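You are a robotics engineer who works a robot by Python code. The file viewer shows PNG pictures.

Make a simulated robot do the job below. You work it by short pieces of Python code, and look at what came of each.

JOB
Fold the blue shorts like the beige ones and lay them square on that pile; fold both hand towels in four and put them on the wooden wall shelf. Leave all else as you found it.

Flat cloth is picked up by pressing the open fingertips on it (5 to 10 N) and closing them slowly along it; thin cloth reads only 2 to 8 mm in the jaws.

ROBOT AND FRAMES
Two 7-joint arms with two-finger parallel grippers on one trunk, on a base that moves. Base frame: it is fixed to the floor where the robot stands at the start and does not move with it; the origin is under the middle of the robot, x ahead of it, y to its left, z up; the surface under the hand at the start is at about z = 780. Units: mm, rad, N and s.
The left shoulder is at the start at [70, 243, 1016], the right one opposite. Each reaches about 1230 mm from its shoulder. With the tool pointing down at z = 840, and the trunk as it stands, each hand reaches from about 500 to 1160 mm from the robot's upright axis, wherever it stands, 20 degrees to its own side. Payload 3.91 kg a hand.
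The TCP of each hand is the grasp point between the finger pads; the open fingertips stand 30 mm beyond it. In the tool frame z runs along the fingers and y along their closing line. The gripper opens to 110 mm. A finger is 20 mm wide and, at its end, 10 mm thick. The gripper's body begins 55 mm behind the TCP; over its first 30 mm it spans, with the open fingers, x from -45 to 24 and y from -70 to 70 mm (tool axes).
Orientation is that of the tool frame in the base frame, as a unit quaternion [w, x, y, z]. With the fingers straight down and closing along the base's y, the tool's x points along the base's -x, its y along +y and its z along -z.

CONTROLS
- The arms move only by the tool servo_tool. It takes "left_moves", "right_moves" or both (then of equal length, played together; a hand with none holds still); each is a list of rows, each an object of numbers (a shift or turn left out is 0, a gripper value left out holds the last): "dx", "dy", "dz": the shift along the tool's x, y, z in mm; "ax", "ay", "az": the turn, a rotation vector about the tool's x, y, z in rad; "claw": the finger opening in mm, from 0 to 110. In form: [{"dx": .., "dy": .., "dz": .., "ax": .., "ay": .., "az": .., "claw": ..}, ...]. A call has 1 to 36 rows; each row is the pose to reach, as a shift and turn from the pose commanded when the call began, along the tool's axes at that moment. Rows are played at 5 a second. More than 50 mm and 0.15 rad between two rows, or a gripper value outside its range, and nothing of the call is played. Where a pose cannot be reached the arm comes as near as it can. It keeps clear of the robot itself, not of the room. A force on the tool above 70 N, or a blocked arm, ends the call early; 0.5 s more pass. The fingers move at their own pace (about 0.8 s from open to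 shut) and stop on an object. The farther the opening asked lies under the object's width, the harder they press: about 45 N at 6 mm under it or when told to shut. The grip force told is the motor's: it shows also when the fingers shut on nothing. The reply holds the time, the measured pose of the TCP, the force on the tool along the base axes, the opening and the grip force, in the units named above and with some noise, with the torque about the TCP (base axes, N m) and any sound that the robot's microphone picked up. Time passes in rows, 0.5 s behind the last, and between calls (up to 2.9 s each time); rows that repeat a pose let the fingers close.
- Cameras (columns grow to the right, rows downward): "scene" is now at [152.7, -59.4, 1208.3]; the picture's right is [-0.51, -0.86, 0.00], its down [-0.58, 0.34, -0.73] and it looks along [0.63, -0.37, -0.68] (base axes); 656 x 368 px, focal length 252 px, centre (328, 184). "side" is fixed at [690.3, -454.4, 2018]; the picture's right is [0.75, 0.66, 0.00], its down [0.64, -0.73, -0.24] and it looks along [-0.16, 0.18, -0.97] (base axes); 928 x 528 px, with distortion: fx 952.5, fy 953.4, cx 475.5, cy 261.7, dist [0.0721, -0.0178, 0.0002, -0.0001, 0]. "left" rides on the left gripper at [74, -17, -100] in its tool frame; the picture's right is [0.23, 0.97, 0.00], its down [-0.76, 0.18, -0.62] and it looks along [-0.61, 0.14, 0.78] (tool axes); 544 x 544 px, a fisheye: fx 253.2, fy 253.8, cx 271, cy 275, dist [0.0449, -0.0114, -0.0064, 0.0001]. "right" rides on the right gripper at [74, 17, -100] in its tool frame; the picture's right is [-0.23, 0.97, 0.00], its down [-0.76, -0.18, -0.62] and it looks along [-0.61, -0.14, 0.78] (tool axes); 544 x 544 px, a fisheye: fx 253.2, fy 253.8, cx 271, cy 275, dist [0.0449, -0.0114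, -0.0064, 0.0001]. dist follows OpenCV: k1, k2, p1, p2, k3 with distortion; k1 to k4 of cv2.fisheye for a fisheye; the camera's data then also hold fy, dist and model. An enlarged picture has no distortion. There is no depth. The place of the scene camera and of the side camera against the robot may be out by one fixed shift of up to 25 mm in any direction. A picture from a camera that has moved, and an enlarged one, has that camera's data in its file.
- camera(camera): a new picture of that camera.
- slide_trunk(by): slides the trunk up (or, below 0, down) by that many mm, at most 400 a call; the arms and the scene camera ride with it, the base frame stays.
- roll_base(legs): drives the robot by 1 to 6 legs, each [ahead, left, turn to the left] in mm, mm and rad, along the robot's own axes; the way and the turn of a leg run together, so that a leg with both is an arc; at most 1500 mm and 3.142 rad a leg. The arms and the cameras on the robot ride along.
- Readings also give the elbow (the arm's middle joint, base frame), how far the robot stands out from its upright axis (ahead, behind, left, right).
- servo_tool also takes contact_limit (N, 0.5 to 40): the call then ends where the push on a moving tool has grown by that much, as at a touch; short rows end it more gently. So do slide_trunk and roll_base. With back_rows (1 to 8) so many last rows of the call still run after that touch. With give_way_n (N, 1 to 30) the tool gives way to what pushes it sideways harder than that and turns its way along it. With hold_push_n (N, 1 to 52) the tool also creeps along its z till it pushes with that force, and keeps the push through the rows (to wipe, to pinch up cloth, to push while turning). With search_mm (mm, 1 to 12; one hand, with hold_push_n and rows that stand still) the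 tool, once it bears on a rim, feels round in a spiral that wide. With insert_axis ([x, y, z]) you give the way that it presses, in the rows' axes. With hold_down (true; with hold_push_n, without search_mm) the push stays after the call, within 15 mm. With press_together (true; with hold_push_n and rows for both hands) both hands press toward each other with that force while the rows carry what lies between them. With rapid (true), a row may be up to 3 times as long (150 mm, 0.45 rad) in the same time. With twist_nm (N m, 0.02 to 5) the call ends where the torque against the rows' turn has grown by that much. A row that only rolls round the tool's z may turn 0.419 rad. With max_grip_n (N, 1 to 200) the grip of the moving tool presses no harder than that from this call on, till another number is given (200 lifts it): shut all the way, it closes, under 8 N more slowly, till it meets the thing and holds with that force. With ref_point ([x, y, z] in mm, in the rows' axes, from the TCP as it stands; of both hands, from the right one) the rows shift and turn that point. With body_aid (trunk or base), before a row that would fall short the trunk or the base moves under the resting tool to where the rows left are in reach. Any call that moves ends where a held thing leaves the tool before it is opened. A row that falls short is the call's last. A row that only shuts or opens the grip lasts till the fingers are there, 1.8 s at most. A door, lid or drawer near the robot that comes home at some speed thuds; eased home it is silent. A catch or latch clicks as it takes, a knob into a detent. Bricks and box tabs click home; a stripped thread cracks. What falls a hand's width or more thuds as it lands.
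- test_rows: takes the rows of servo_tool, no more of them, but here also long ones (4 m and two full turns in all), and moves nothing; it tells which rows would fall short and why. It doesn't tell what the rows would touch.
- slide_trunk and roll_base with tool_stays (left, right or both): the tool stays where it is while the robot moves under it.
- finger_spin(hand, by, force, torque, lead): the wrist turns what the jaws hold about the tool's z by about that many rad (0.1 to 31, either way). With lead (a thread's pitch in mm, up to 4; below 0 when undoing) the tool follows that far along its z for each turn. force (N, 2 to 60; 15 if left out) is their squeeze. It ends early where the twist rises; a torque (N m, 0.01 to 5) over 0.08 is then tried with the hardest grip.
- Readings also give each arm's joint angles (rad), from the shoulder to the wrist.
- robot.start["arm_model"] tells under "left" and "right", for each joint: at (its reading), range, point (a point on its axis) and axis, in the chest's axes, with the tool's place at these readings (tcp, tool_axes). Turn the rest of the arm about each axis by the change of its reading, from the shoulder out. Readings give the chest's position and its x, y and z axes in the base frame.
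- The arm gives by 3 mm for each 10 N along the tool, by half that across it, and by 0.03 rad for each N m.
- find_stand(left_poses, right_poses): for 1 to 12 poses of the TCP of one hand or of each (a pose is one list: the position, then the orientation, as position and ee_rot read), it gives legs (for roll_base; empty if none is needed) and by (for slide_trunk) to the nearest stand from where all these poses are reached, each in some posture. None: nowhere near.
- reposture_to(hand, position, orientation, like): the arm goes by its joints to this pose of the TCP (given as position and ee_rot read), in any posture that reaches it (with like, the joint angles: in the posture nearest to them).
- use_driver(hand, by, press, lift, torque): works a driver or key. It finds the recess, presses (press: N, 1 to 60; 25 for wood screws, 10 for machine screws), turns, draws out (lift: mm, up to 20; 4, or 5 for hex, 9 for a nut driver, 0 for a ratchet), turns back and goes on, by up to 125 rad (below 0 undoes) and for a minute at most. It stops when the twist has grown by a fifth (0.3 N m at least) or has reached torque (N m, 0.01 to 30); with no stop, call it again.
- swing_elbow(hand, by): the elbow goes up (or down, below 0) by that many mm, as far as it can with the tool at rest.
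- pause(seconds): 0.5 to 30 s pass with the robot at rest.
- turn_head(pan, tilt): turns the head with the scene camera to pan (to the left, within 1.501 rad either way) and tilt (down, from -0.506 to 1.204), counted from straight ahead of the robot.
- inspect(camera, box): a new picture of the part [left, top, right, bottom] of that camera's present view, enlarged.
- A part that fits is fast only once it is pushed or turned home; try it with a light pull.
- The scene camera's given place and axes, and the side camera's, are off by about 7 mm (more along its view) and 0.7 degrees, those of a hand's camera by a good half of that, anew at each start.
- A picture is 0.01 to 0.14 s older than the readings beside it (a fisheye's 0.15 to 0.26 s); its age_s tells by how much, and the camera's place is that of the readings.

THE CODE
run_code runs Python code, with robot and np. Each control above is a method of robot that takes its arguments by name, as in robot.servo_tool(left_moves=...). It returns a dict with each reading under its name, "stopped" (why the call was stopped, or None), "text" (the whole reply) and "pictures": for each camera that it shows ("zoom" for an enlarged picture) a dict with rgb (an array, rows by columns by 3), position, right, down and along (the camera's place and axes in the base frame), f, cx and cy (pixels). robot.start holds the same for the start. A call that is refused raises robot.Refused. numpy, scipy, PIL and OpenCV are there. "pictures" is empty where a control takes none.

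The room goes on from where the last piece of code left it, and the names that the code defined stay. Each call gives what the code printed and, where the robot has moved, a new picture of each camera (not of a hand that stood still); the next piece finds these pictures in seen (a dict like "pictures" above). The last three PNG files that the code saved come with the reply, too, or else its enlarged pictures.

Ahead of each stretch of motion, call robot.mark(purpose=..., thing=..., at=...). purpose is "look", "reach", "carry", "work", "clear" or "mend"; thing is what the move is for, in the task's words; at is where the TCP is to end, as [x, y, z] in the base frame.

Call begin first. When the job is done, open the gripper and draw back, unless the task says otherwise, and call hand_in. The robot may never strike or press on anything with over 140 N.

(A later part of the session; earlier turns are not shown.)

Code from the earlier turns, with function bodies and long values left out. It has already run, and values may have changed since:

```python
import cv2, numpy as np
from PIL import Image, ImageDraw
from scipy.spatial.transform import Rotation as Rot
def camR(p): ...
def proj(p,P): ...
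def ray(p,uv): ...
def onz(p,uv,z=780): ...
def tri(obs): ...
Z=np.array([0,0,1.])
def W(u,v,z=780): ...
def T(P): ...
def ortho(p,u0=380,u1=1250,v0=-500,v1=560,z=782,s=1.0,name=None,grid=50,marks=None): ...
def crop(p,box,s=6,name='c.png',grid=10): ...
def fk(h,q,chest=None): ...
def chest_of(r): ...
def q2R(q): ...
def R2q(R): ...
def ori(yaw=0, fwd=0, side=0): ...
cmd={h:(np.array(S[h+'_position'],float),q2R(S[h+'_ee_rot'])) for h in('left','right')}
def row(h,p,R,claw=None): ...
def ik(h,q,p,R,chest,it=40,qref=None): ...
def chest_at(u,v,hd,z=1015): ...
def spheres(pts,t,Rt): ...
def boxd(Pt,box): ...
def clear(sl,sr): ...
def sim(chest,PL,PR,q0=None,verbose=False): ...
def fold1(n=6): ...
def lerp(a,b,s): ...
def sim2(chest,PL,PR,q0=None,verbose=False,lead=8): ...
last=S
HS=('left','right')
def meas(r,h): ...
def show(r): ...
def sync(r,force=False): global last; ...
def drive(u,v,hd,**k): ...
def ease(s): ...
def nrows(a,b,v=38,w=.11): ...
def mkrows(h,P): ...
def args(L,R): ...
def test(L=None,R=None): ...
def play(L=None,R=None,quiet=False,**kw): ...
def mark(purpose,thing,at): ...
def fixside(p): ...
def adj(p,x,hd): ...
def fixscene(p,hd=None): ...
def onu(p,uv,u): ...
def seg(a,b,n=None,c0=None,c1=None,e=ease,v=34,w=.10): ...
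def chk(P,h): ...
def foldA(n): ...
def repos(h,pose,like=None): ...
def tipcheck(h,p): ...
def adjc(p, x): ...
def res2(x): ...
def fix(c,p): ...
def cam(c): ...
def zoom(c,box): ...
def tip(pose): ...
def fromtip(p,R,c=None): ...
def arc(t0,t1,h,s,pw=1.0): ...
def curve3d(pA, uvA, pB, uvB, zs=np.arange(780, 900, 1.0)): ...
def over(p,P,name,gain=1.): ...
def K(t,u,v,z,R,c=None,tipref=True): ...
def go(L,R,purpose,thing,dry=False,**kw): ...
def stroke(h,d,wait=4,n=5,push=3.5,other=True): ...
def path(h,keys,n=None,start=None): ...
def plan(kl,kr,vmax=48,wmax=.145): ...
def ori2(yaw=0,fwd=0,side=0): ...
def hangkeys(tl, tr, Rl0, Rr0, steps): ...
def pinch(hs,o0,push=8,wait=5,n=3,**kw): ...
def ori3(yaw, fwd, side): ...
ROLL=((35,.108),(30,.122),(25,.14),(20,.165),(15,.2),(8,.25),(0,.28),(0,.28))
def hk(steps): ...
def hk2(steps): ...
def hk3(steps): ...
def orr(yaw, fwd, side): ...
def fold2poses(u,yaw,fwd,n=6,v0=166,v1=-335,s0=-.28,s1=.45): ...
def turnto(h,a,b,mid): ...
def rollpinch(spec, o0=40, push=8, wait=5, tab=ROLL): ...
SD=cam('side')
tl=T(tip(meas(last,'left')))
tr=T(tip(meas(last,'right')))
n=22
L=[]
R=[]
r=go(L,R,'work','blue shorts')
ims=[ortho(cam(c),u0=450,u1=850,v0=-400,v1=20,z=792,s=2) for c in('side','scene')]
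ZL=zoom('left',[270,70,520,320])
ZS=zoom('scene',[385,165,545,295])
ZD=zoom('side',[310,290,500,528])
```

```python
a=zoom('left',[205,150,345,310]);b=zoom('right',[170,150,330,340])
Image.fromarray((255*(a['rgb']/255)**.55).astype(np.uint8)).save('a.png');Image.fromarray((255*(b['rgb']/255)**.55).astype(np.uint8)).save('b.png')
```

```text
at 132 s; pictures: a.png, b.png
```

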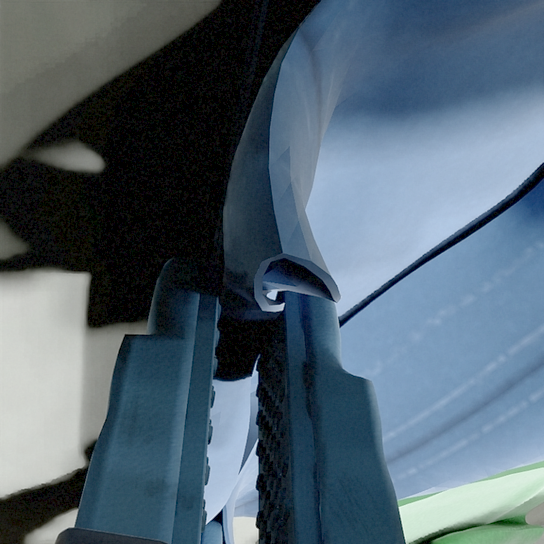

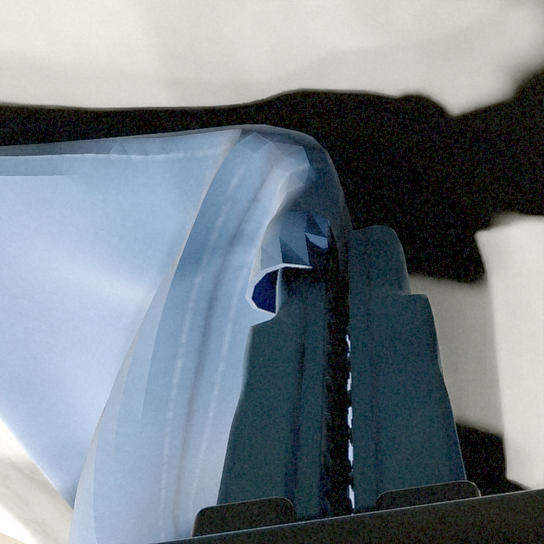

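```python
k=544/900
for nm,a,b in(('corner',(298*k,629*k),(306,175)),('seam end',(356*k,682*k),(313,137)),('arch top',(505*k,705*k),(262,107)),('arch foot',(610*k,420*k),(207,193))):
    X,e=tri([(ZL,a),(ZS,b)]);print(nm,T(X).round(),e,proj(ZD,X).round())
for z in(795,800,805):print(z,T(onz(ZS,[(306,175),(345,162),(390,151),(430,132)],z)).round().tolist(), T(onz(ZL,[(298*k,629*k),(215*k,692*k),(140*k,747*k)],z)).round().tolist())
print('hem',T(onz(ZS,[(436,352),(428,358),(478,150)],784)).round())
```

```text
corner [ 638. -192.  792.] [0.8, 0.8] [[466. 183.]]
seam end [ 640. -187.  828.] [1.2, 1.2] [[471. 173.]]
arch top [ 624. -145.  859.] [4.0, 4.0] [[521. 105.]]
arch foot [ 559. -128.  804.] [1.0, 1.0] [[498.  11.]]
795 [[633.0, -192.0, 795.0], [666.0, -217.0, 795.0], [701.0, -249.0, 795.0], [746.0, -277.0, 795.0]] [[636.0, -196.0, 795.0], [668.0, -224.0, 795.0], [701.0, -255.0, 795.0]]
800 [[627.0, -191.0, 800.0], [660.0, -217.0, 800.0], [694.0, -247.0, 800.0], [739.0, -275.0, 800.0]] [[632.0, -205.0, 800.0], [662.0, -232.0, 800.0], [693.0, -261.0, 800.0]]
805 [[621.0, -191.0, 805.0], [653.0, -216.0, 805.0], [687.0, -246.0, 805.0], [732.0, -274.0, 805.0]] [[627.0, -214.0, 805.0], [656.0, -239.0, 805.0], [685.0, -267.0, 805.0]]
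hem [[ 517. -294.  784.]
 [ 509. -290.  784.]
 [ 757. -317.  784.]]
at 132 s; pictures: none, as the robot has not moved
```

```python
tl=T(tip(cmd['left']));tr=T(tip(cmd['right']));print(tl,tr)
Rl0,Rr0=cmd['left'][1],cmd['right'][1]
Rg=lambda s,f=.2,y=-.6:ori3(y,f,s)
L,R=plan([K(4,tl[0]-2,-320,802,Rl0,0),K(5,tl[0]-2,-321,803,Rl0,0),K(6,tl[0]-2,-322,805,Rl0,32),K(9,tl[0]-14,-350,846,Rl0,36),K(17,622,-272,850,Rg(.6),40)],
         [K(4,tr[0],-318,802,Rr0,0),K(5,tr[0],-319,803,Rr0,0),K(6,tr[0],-320,805,Rr0,32),K(9,tr[0]+2,-348,846,Rr0,36),K(17,tr[0]+10,-355,870,ori(np.pi,0,.3),50)])
r=go(L,R,'mend','blue shorts')
ZL=zoom('left',[170,100,430,360]);Image.fromarray((255*(ZL['rgb']/255)**.7).astype(np.uint8)).save('a.png')
ZS=zoom('scene',[385,165,545,295]);Image.fromarray(ZS['rgb']).save('b.png')
ims=[ortho(cam(c),u0=480,u1=850,v0=-380,v1=-40,z=793,s=2.2,grid=20) for c in('side','left')]
Image.fromarray(np.hstack(ims)).save('c.png')
```

```text
[ 668.944 -298.     810.   ] [ 776.191 -296.     808.   ]
left (np.float64(23.5), np.float64(0.1), 17)
right (np.float64(22.0), np.float64(0.037), 17)
TEST every row is in reach
err,limit,arms,shelf,table,wall [  0.03   0.18  43.62  46.54  53.53 220.81]
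left uvz [ 610.  -282.9  871.7] z-axis [ 0.47  0.35 -0.81] y-axis [0.46 0.69 0.56] F [0.3, -0.3, 0.0] open 39.8 grip 0.0 q [ 1.94 -0.04 -1.83  1.89  1.34 -1.58  0.96] elbow [ 448.  122. 1198.]
right uvz [ 786.3 -363.7  896.8] z-axis [ 0.    0.3  -0.96] y-axis [ 0.   -0.96 -0.3 ] F [0.3, 0.2, -0.5] open 51.1 grip 0.0 q [ 1.64  1.15 -1.51  1.86  1.78 -1.42 -2.13] elbow [ 482. -819. 1031.]
base [ -44. -228.] 0.309 chest z 1010.8 stopped: None t 135.9
{"left joints allow a turn about the tool's z of": [3.84, -2.269], "right joints allow a turn about the tool's z of": [5.061, -0.873]}
at 136 s; pictures: scene, right, left, side, a.png, b.png, c.png
```

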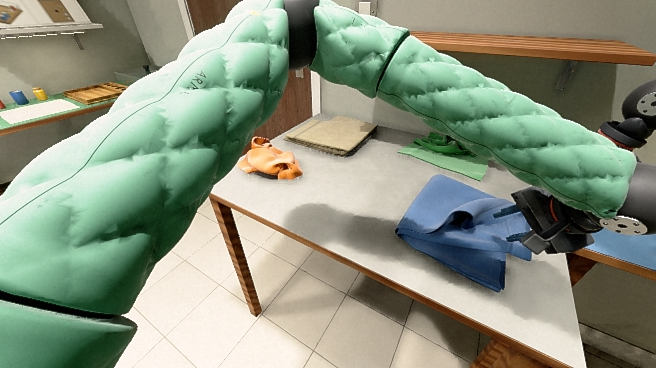

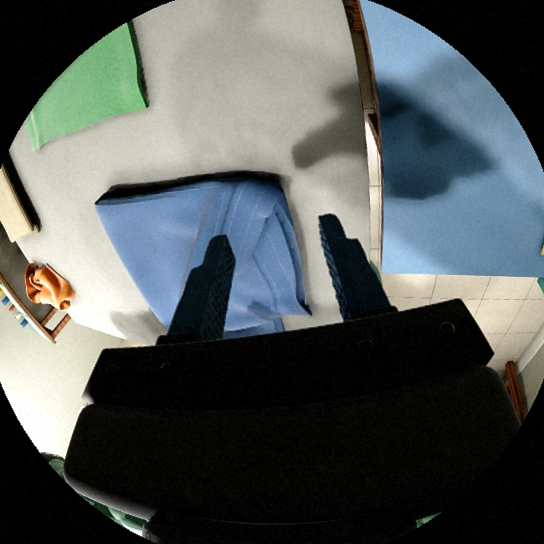

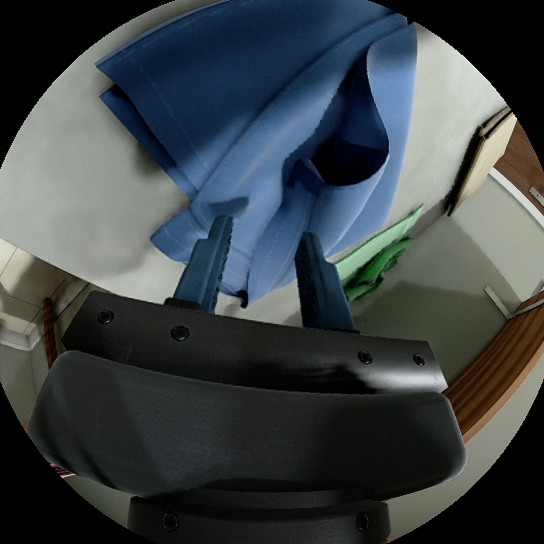

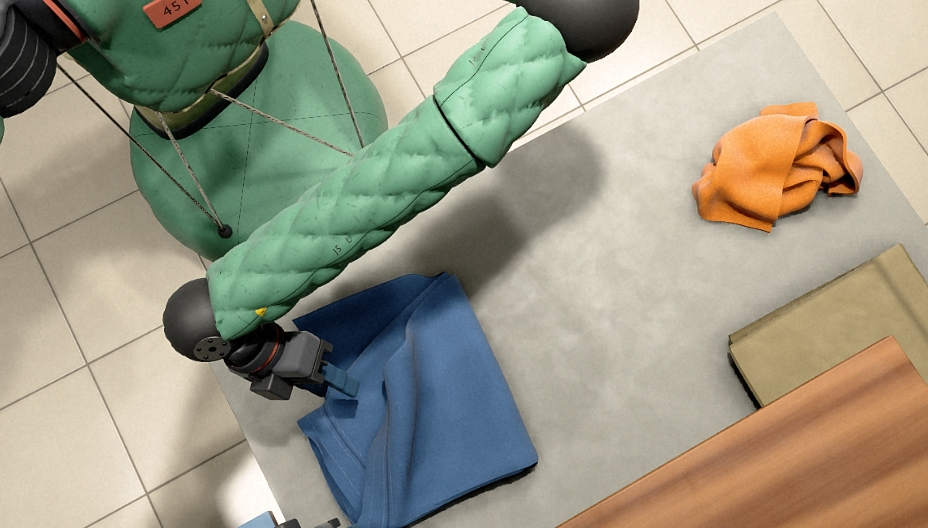

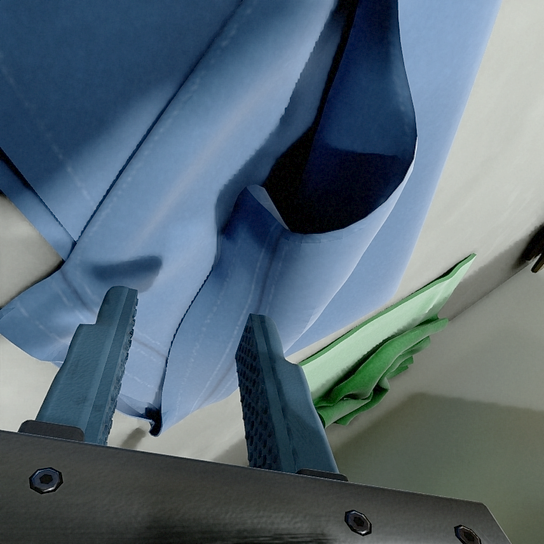

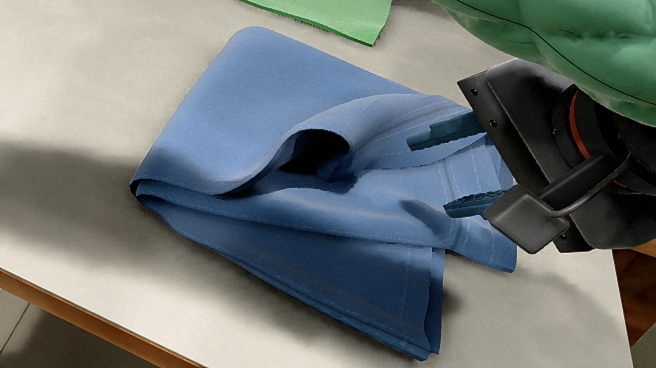

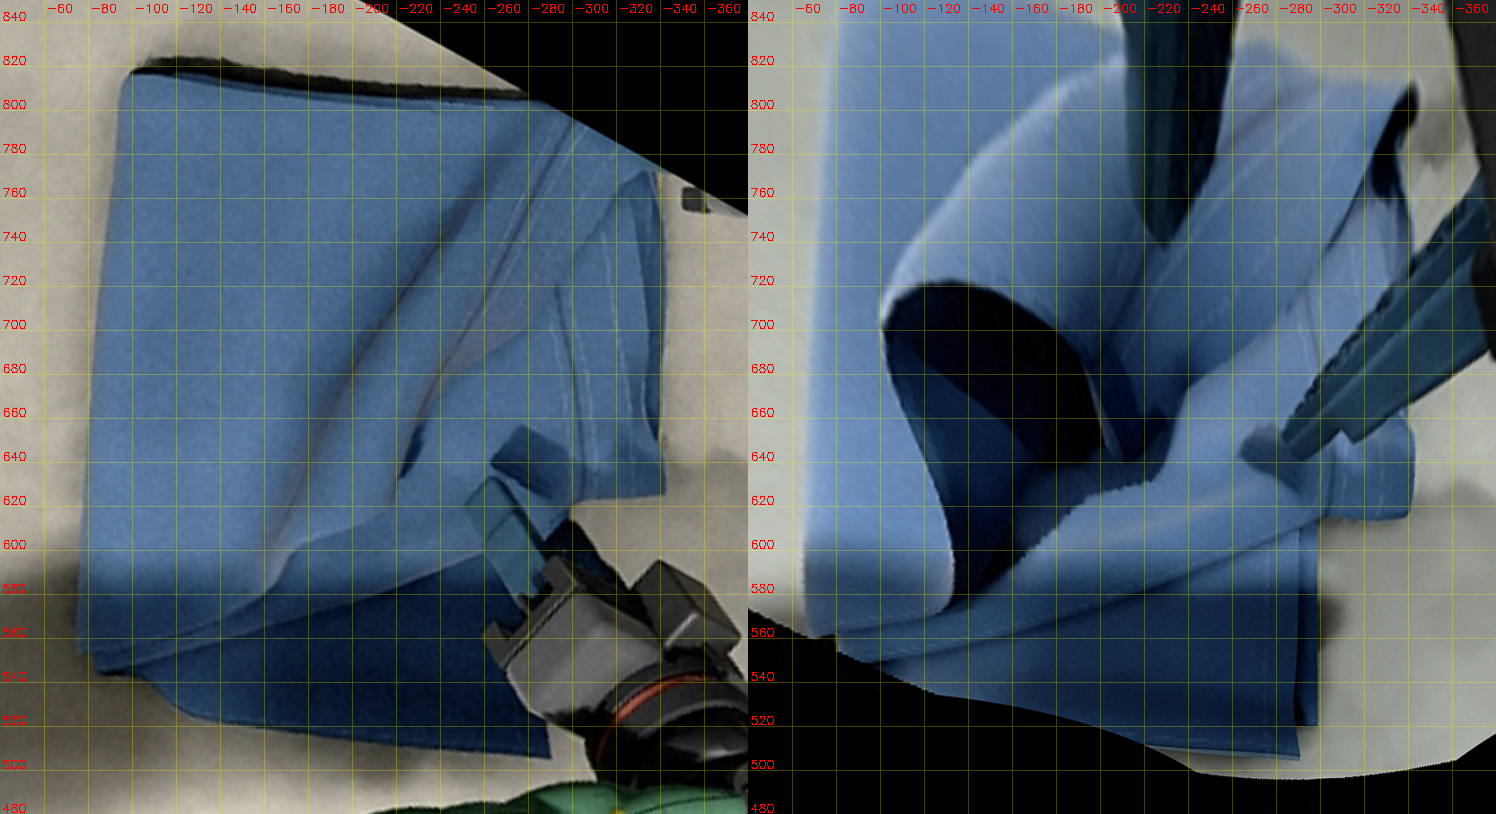

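```python
def Ko(t,u,v,z,R,c,sgn=-1):
    # pose by the inner tip edge of the outer finger (on the sgn side of the tool's y)
    p=W(u,v,z)-R[:,2]*30-sgn*R[:,1]*(c+3)/2;return (t,p,R,c)
sync(last,True)
L,R=plan([Ko(3,632,-284,812,Rg(.6,.15,-.55),50),Ko(6,648,-259,800,Rg(.6,.15,-.55),50),Ko(9,661,-238,797,Rg(.55,.15,-.55),50),Ko(13,664,-233,793,Rg(.3,.15,-.55),46)],None)
r=go(L,None,'mend','blue shorts')
ZL=zoom('left',[170,120,400,350]);Image.fromarray((255*(ZL['rgb']/255)**.7).astype(np.uint8)).save('a.png')
ZS=zoom('scene',[415,180,535,275]);Image.fromarray(ZS['rgb']).save('b.png')
```

```text
left (np.float64(12.4), np.float64(0.084), 13)
TEST every row is in reach
err,limit,arms,shelf,table,wall [  0.     0.34  97.    47.3   58.28 220.73]
left uvz [ 667.4 -218.5  829.5] z-axis [ 0.28  0.18 -0.94] y-axis [0.5  0.81 0.3 ] F [0.1, -0.4, 0.6] open 45.6 grip 0.0 q [ 1.81  0.12 -1.8   1.79  1.43 -1.44  0.8 ] elbow [ 444.  210. 1131.]
right uvz [ 786.2 -364.   896.8] z-axis [ 0.    0.3  -0.96] y-axis [ 0.   -0.96 -0.3 ] F [0.4, 0.0, -0.3] open 51.1 grip 0.0 q [ 1.64  1.15 -1.51  1.86  1.78 -1.42 -2.13] elbow [ 481. -820. 1031.]
base [ -44. -228.] 0.309 chest z 1011.1 stopped: None t 139.1
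{"left joints allow a turn about the tool's z of": [3.665, -2.443]}
at 141 s; pictures: scene, left, side, a.png, b.png
```

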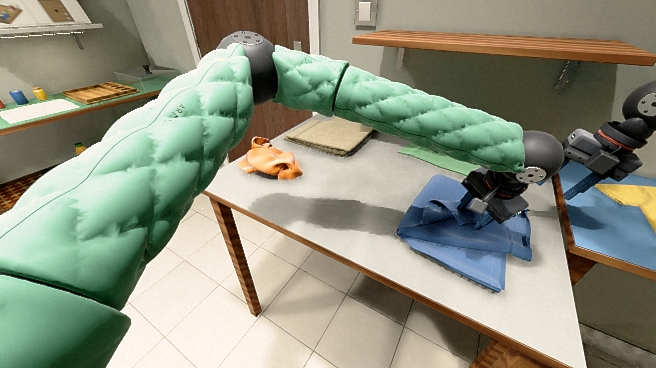

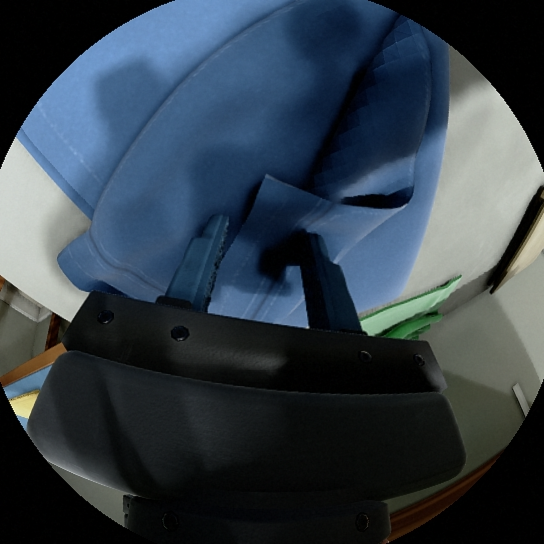

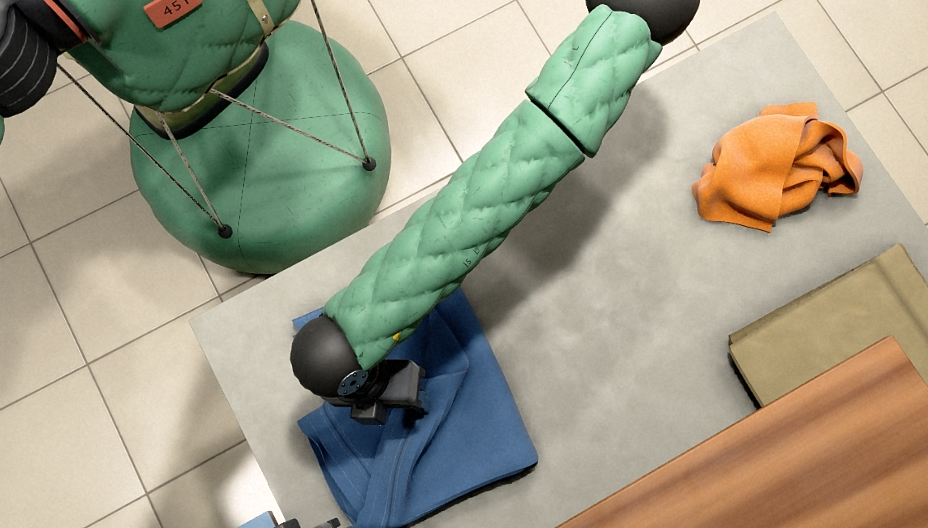

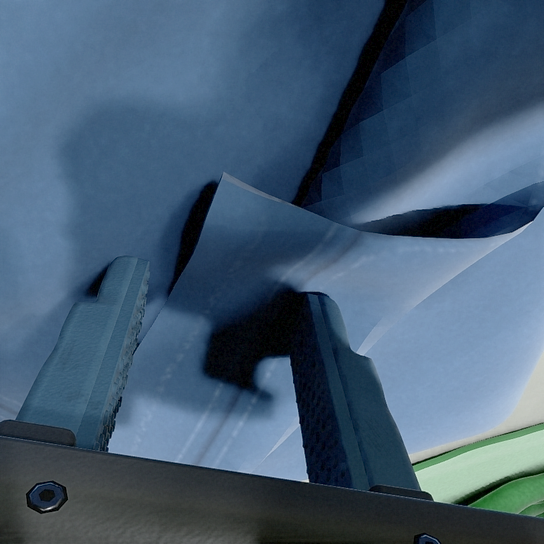

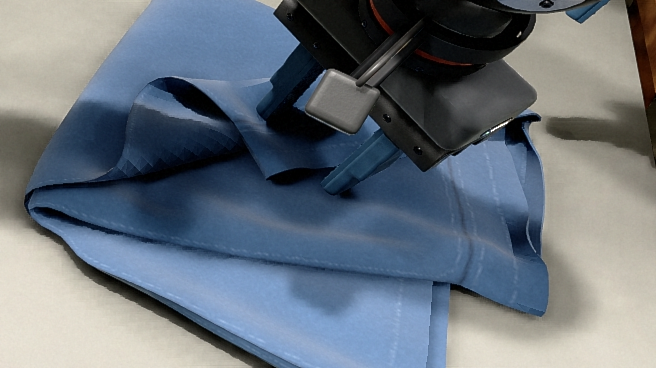

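```python
L=[Ko(0,664,-233,790.5,Rg(.27,.15,-.55),46)[1:]]*2+[Ko(0,664,-233,790.5,Rg(a,.15,-.55),c)[1:] for c,a in((39,.25),(32,.25),(25,.25),(18,.26),(11,.28),(4,.3))]
L+=[L[-1][:2]+(0,)]*2
L+=[(L[-1][0]+W(-1,-3,8),L[-1][1],0),(L[-1][0]+W(-3,-10,18),L[-1][1],0)]
mark('mend','blue shorts',L[-1][0]);r=play(L,None)
ZL=zoom('left',[170,120,400,350]);Image.fromarray((255*(ZL['rgb']/255)**.7).astype(np.uint8)).save('a.png')
ZS=zoom('scene',[415,180,535,275]);Image.fromarray(ZS['rgb']).save('b.png')
```

```text
left uvz [ 654.  -245.3  838.4] z-axis [ 0.28  0.18 -0.94] y-axis [0.5  0.81 0.3 ] F [0.4, -0.4, 0.1] open 3.1 grip 45.0 q [ 1.82  0.08 -1.79  1.79  1.45 -1.45  0.84] elbow [ 449.  189. 1138.]
right uvz [ 786.4 -363.5  896.9] z-axis [ 0.    0.3  -0.96] y-axis [ 0.   -0.96 -0.3 ] F [0.4, 0.1, -0.1] open 51.1 grip 0.0 q [ 1.64  1.15 -1.51  1.86  1.78 -1.42 -2.13] elbow [ 482. -820. 1031.]
base [ -44. -228.] 0.309 chest z 1011.0 stopped: None t 149.0
{"left joints allow a turn about the tool's z of": [3.84, -2.269]}
at 149 s; pictures: scene, left, side, a.png, b.png
```

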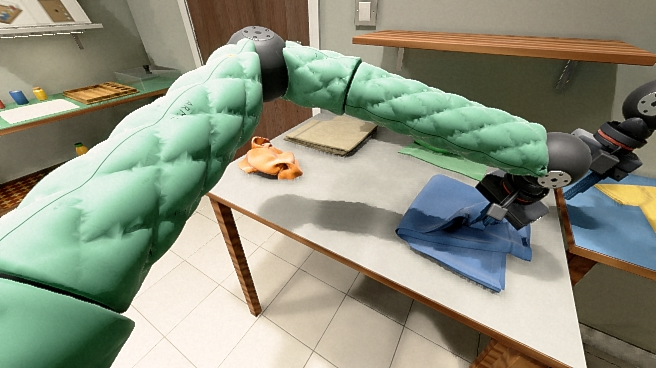

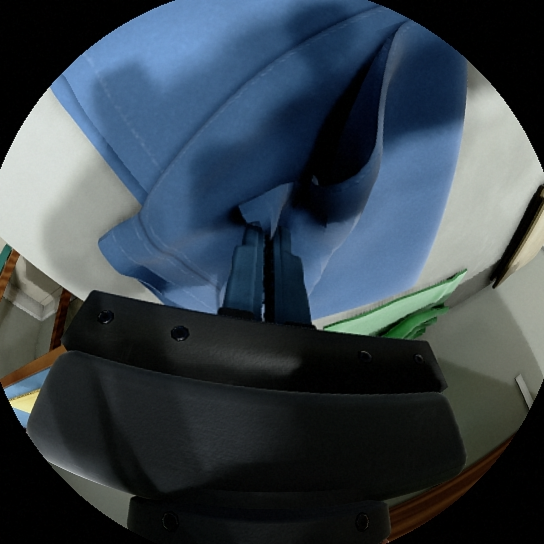

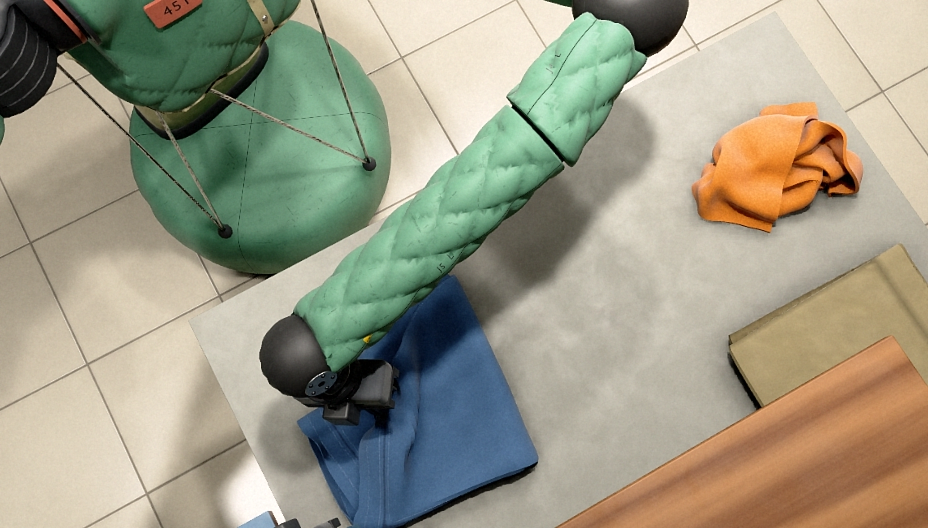

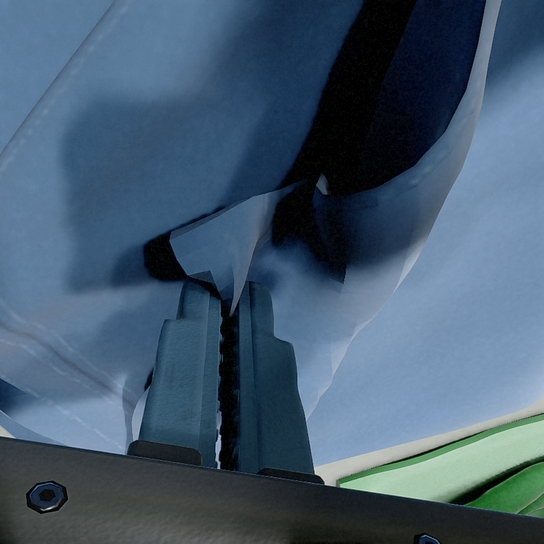

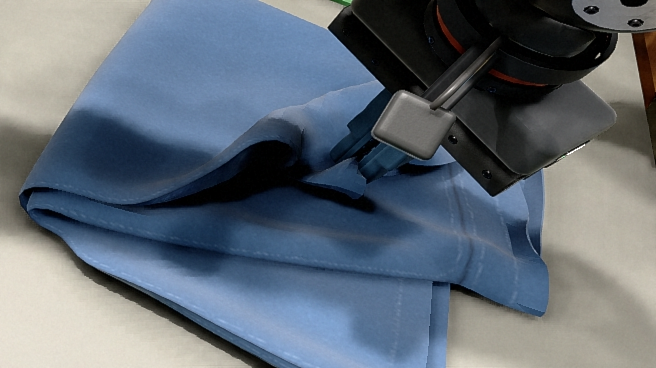

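```python
Rf=ori(0,.2,.35)
L,R=plan([K(4,652,-268,822,Rg(.3,.18,-.28),0),K(8,648,-294,806,Rf,0),K(9,648,-295,803,Rf,0)],None)
r=go(L,None,'mend','blue shorts')
ZS=zoom('scene',[385,165,545,295]);Image.fromarray(ZS['rgb']).save('b.png')
ims=[ortho(cam(c),u0=480,u1=850,v0=-380,v1=-40,z=793,s=2.2,grid=20) for c in('side','left')]
Image.fromarray(np.hstack(ims)).save('c.png')
```

```text
left (np.float64(11.1), np.float64(0.092), 9)
TEST every row is in reach
err,limit,arms,shelf,table,wall [  0.     0.31  76.09  47.31  67.67 220.74]
left uvz [ 641.3 -304.7  831. ] z-axis [ 0.2   0.34 -0.92] y-axis [0.01 0.94 0.35] F [1.1, 0.2, 0.3] open 3.1 grip 44.9 q [ 1.82 -0.08 -1.8   1.68  1.53 -1.61  1.38] elbow [ 471.  104. 1136.]
right uvz [ 786.3 -363.5  896.9] z-axis [ 0.    0.3  -0.96] y-axis [ 0.   -0.96 -0.3 ] F [0.5, -0.1, -0.4] open 51.1 grip 0.0 q [ 1.64  1.15 -1.51  1.86  1.78 -1.42 -2.13] elbow [ 482. -820. 1031.]
base [ -44. -228.] 0.309 chest z 1011.3 stopped: None t 151.1
{"left joints allow a turn about the tool's z of": [4.363, -1.745]}
at 151 s; pictures: scene, left, side, b.png, c.png
```

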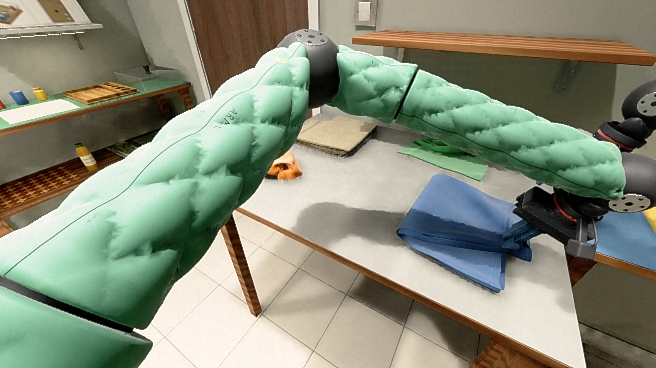

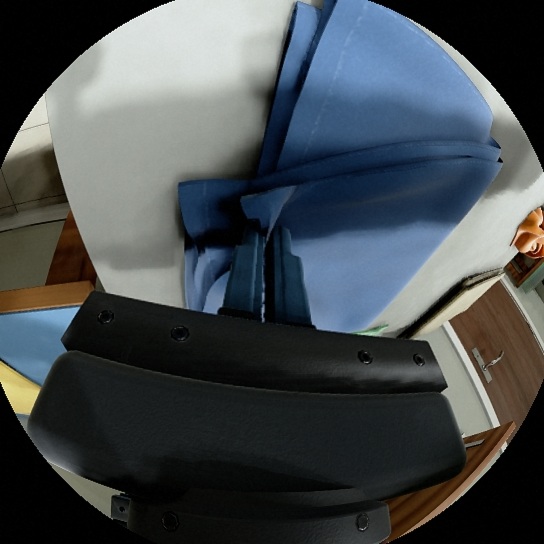

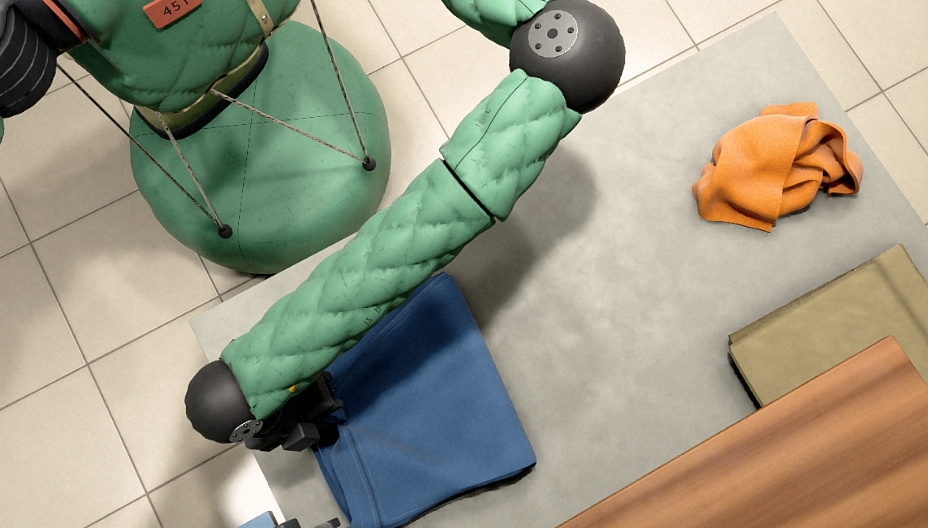

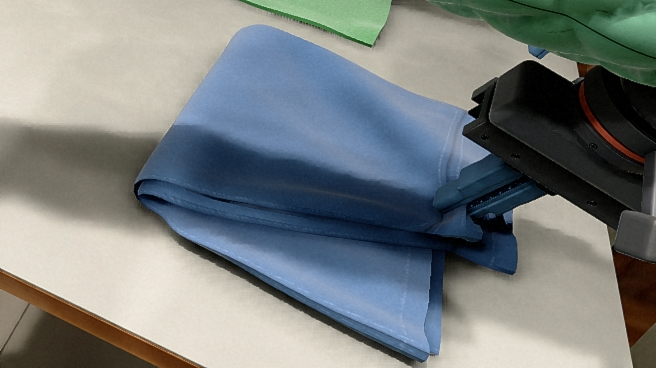

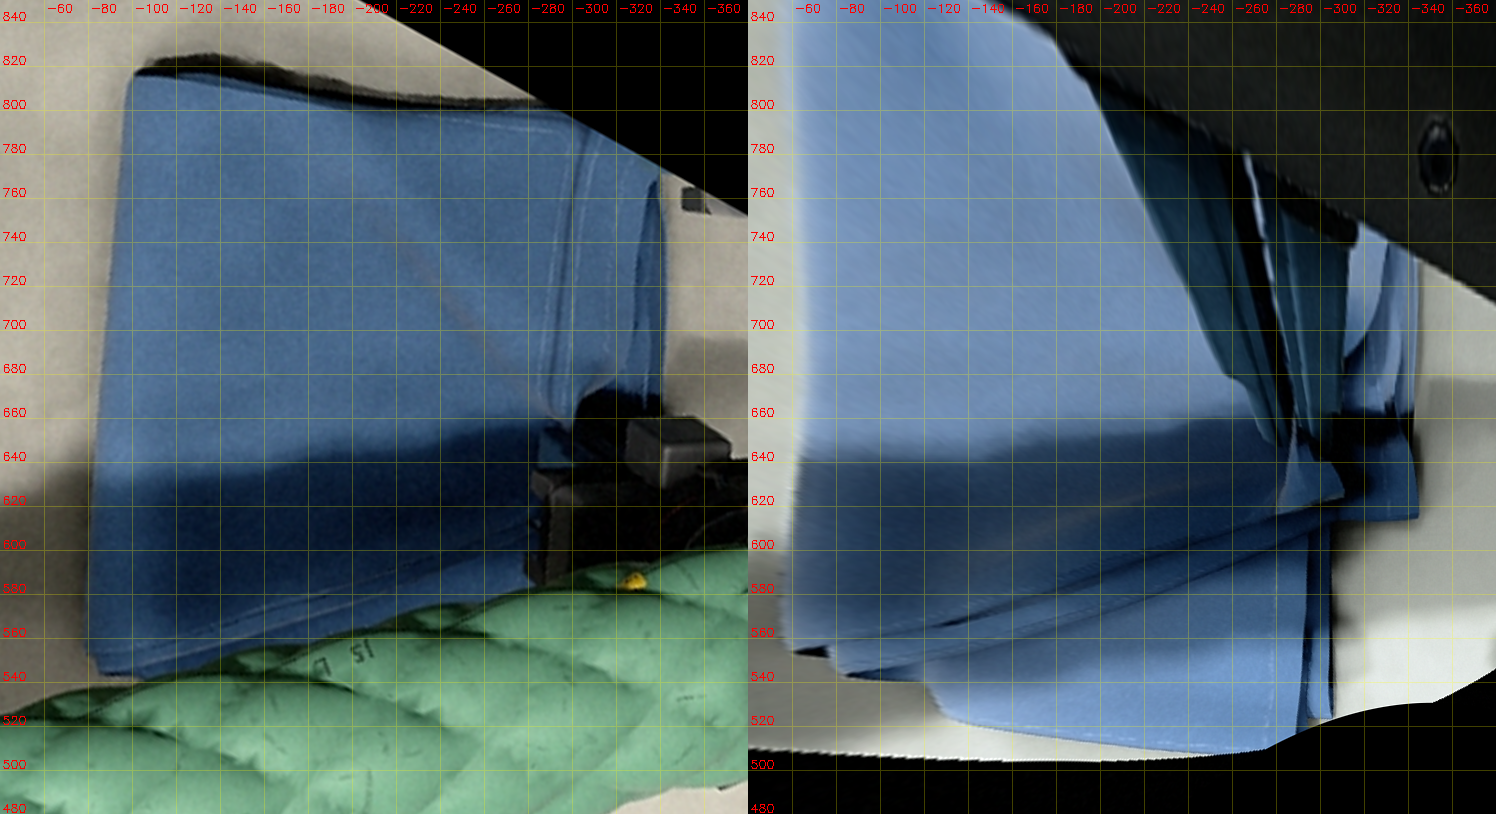

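```python
YF=-.07
L,R=plan([K(1,648,-299,804,Rf,14),K(2,648,-307,804,Rf,32),K(3,648,-312,808,Rf,40),K(6,640,-312,850,ori(0,.15,.3),44),K(17,581,-98,842,ori3(YF,0,-.155),50)],
         [K(3,788,-352,870,ori(np.pi,0,.3),50),K(6,788,-330,868,ori(np.pi,0,.25),50),K(17,784,-113,842,ori(np.pi+YF,0,-.155),50)])
r=go(L,R,'reach','blue shorts')
ZS=zoom('scene',[385,165,545,295]);Image.fromarray(ZS['rgb']).save('b.png')
ims=[ortho(cam(c),u0=480,u1=850,v0=-380,v1=-20,z=790,s=1.6,grid=20) for c in('side','left','right')]
Image.fromarray(np.hstack(ims)).save('c.png')
lay=[(500,1085,0),(400,985,0),(290,872,0),(208,826,.4)]
PL=[K(0,700,350,1120,ori(-1.2))[1:3],K(0,850,450,1120,ori(-2.2))[1:3]]+[K(0,1033,v,z,ori(-np.pi,.22,s))[1:3] for v,z,s in lay]
PR=[K(0,700,150,1120,ori(1.9))[1:3],K(0,720,290,1120,ori(.9))[1:3]]+[K(0,828,v,z,ori(0,0,s))[1:3] for v,z,s in lay]
for ub,vb in((60,300),(120,300),(120,400),(140,500)):
  for hd in(-.15,-.3,-.5):
    print(ub,vb,hd,sim2(chest_at(ub,vb,hd),PL,PR,last).round(2))
```

```text
left (np.float64(31.5), np.float64(0.06), 17)
right (np.float64(28.9), np.float64(0.051), 17)
TEST every row is in reach
err,limit,arms,shelf,table,wall [  0.     0.28  55.27  44.58  68.67 219.  ]
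left uvz [580.9 -93.2 872.5] z-axis [-0.01 -0.14 -0.99] y-axis [ 0.07  0.99 -0.15] F [0.6, -0.4, 0.0] open 48.8 grip 0.1 q [ 1.7   0.49 -1.6   1.98  1.74 -1.42  1.11] elbow [ 352.  381. 1072.]
right uvz [ 783.9 -107.8  872.4] z-axis [-0.   -0.15 -0.99] y-axis [-0.07 -0.99  0.15] F [0.3, -0.3, -0.4] open 51.1 grip 0.1 q [ 1.71  0.59 -1.66  1.63  1.65 -1.7  -1.74] elbow [ 621. -559. 1074.]
base [ -44. -228.] 0.309 chest z 1010.1 stopped: None t 154.8
{"left joints allow a turn about the tool's z of": [4.014, -1.92], "right joints allow a turn about the tool's z of": [4.712, -1.222]}
60 300 -0.15 [ 0.39  0.12 -0.24 30.44 83.15  6.04]
60 300 -0.3 [ 0.43  0.09  2.44 30.44 83.15  6.04]
60 300 -0.5 [113.7    0.    25.95  30.45  83.15   6.04]
120 300 -0.15 [ 0.29  0.1   9.73 30.45 83.15  6.04]
120 300 -0.3 [ 0.31  0.07 11.96 30.45 83.15  6.04]
120 300 -0.5 [23.37  0.   15.84 30.27 83.15  6.04]
120 400 -0.15 [ 0.24  0.12 24.26 30.45 83.15  6.04]
120 400 -0.3 [ 0.23  0.1  28.36 30.46 83.15  6.04]
120 400 -0.5 [ 0.28  0.05 29.89 30.46 83.15  6.04]
140 500 -0.15 [ 0.32  0.13 36.57 30.46 83.15  6.04]
140 500 -0.3 [ 0.27  0.12 40.65 30.46 83.15  6.04]
140 500 -0.5 [ 0.23  0.09 44.38 30.47 83.15  6.03]
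at 155 s; pictures: scene, right, left, side, b.png, c.png
```

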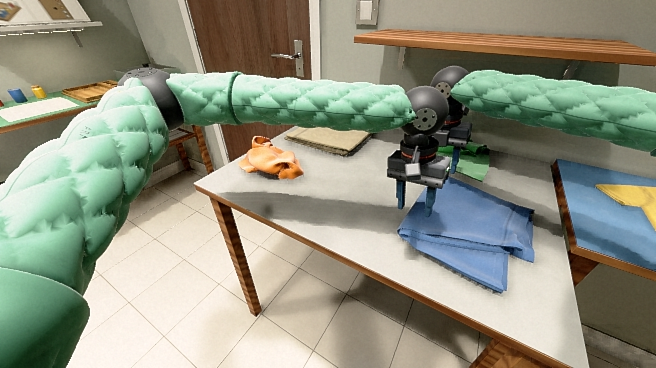

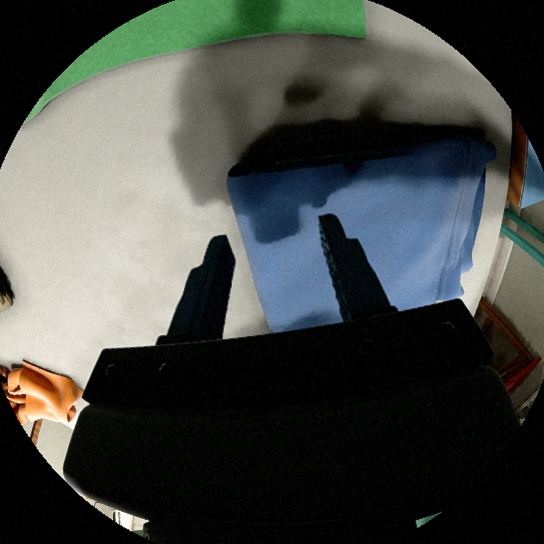

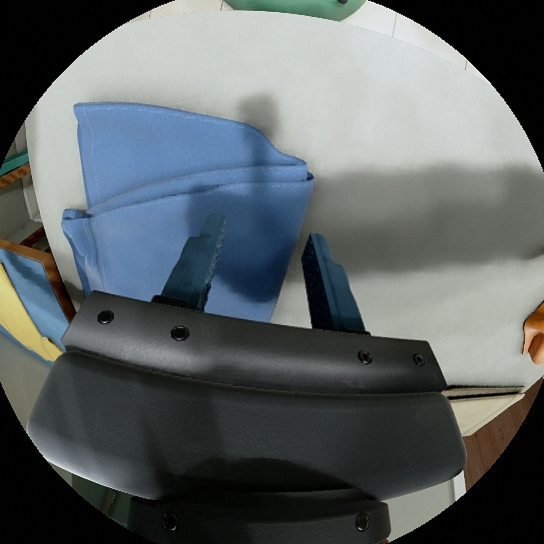

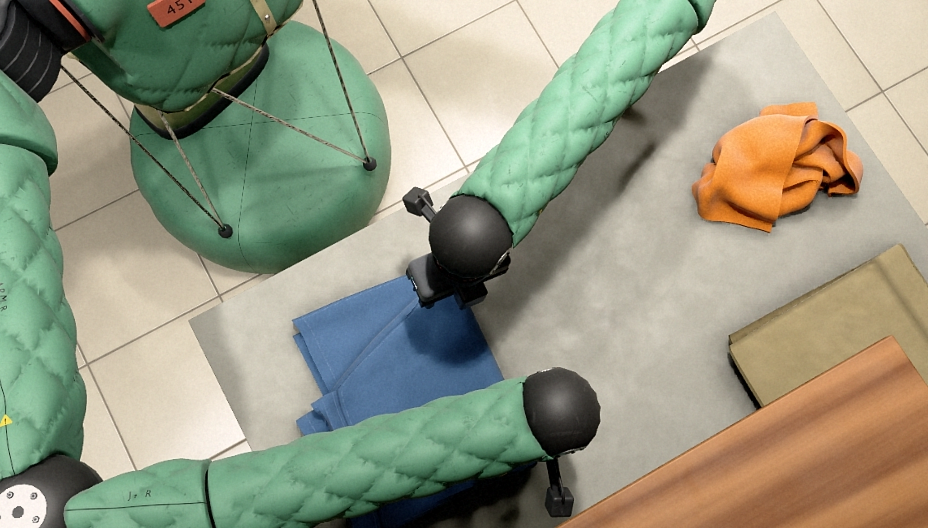

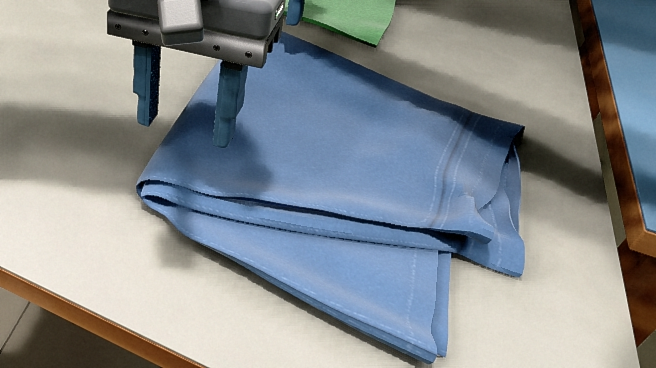

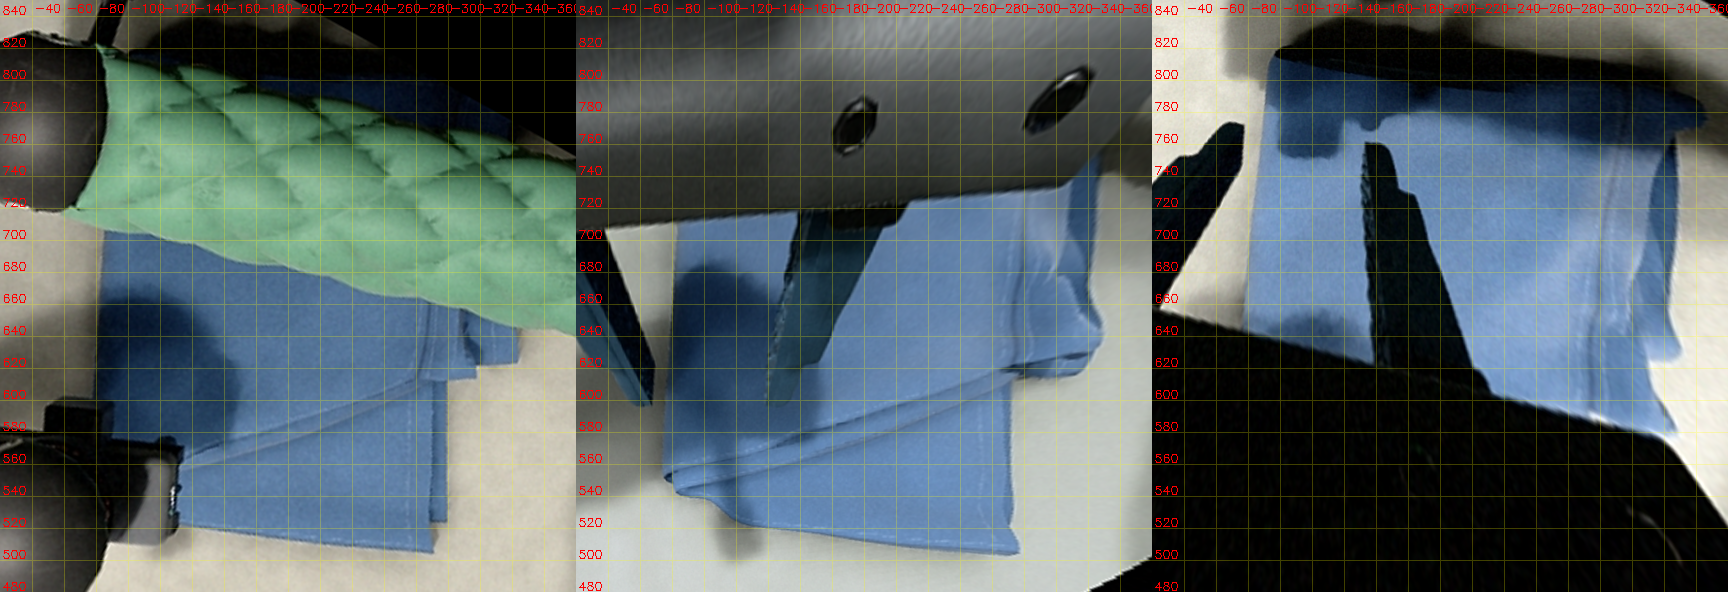

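```python
sync(last,True)
fl=lambda a:ori3(YF,0,-a);fr=lambda a:Rot.from_rotvec(Z*YF).as_matrix()@ori(np.pi,0,-a)
L,R=plan([K(4,587,-97,791,fl(.155),50)],[K(4,785,-112,791,fr(.155),50)])
r=go(L,R,'reach','blue shorts',quiet=True)
if r:
    r=rollpinch({'left':fl,'right':fr},o0=50,wait=6,tab=((44,.17),(38,.19),(32,.22),(26,.26),(20,.3),(12,.33),(0,.35),(0,.35)))
    for h in HS: cmd[h]=(meas(last,h)[0]+cmd[h][1][:,2]*2.5,cmd[h][1])
    tl=T(tip(meas(last,'left')));tr=T(tip(meas(last,'right')));print(tl,tr)
    L,R=plan([K(5,tl[0]-10,tl[1]-8,850,fl(.25),0)],[K(5,tr[0]-10,tr[1]-8,850,fr(.25),0)])
    r=go(L,R,'carry','blue shorts')
    a=zoom('left',[170,100,380,310]);b=zoom('right',[170,100,380,310])
    Image.fromarray((255*(np.hstack([a['rgb'],b['rgb']])/255)**.65).astype(np.uint8)).save('a.png')
    ZS=zoom('scene',[375,165,545,295]);Image.fromarray(ZS['rgb']).save('b.png')
```

```text
left (np.float64(18.0), np.float64(0.004), 4)
right (np.float64(17.8), np.float64(0.004), 4)
TEST every row is in reach
err,limit,arms,shelf,table,wall [  0.     0.32  95.56  62.58  62.74 220.7 ]
left uvz [587.7 -86.6 816. ] z-axis [-0.02 -0.35 -0.94] y-axis [ 0.06  0.93 -0.35] F [-0.6, 0.1, 11.2] open 8.2 grip 32.0 q [ 1.55  0.56 -1.56  1.98  1.73 -1.26  1.02] elbow [330. 409. 999.]
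right uvz [ 784.9 -101.4  817. ] z-axis [-0.03 -0.35 -0.94] y-axis [-0.07 -0.93  0.35] F [-3.6, -1.2, 13.8] open 8.6 grip 42.6 q [ 1.69  0.5  -1.75  1.55  1.61 -1.8  -1.73] elbow [ 631. -512. 1060.]
base [ -44. -228.] 0.309 chest z 1009.3 stopped: None t 159.2
{"left joints allow a turn about the tool's z of": [4.014, -2.793], "right joints allow a turn about the tool's z of": [4.712, -1.222]}
[587.045 -97.171 787.931] [ 784.134 -111.897  788.92 ]
left (np.float64(19.8), np.float64(0.03), 5)
right (np.float64(19.5), np.float64(0.03), 5)
TEST every row is in reach
err,limit,arms,shelf,table,wall [  0.02   0.25  95.    61.82  58.36 220.88]
left uvz [578.1 -97.9 877.3] z-axis [-0.02 -0.25 -0.97] y-axis [ 0.06  0.97 -0.25] F [0.7, -0.9, -0.9] open 7.0 grip 27.6 q [ 1.64  0.52 -1.54  1.99  1.76 -1.38  1.1 ] elbow [ 344.  393. 1049.]
right uvz [ 775.1 -112.7  877.2] z-axis [-0.02 -0.25 -0.97] y-axis [-0.07 -0.97  0.25] F [0.0, 0.2, -0.9] open 7.8 grip 39.1 q [ 1.73  0.57 -1.68  1.63  1.65 -1.78 -1.72] elbow [ 622. -548. 1082.]
base [ -44. -228.] 0.309 chest z 1012.1 stopped: None t 161.5
{"left joints allow a turn about the tool's z of": [4.014, -1.92], "right joints allow a turn about the tool's z of": [4.712, -1.222]}
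at 161 s; pictures: scene, right, left, side, a.png, b.png
```

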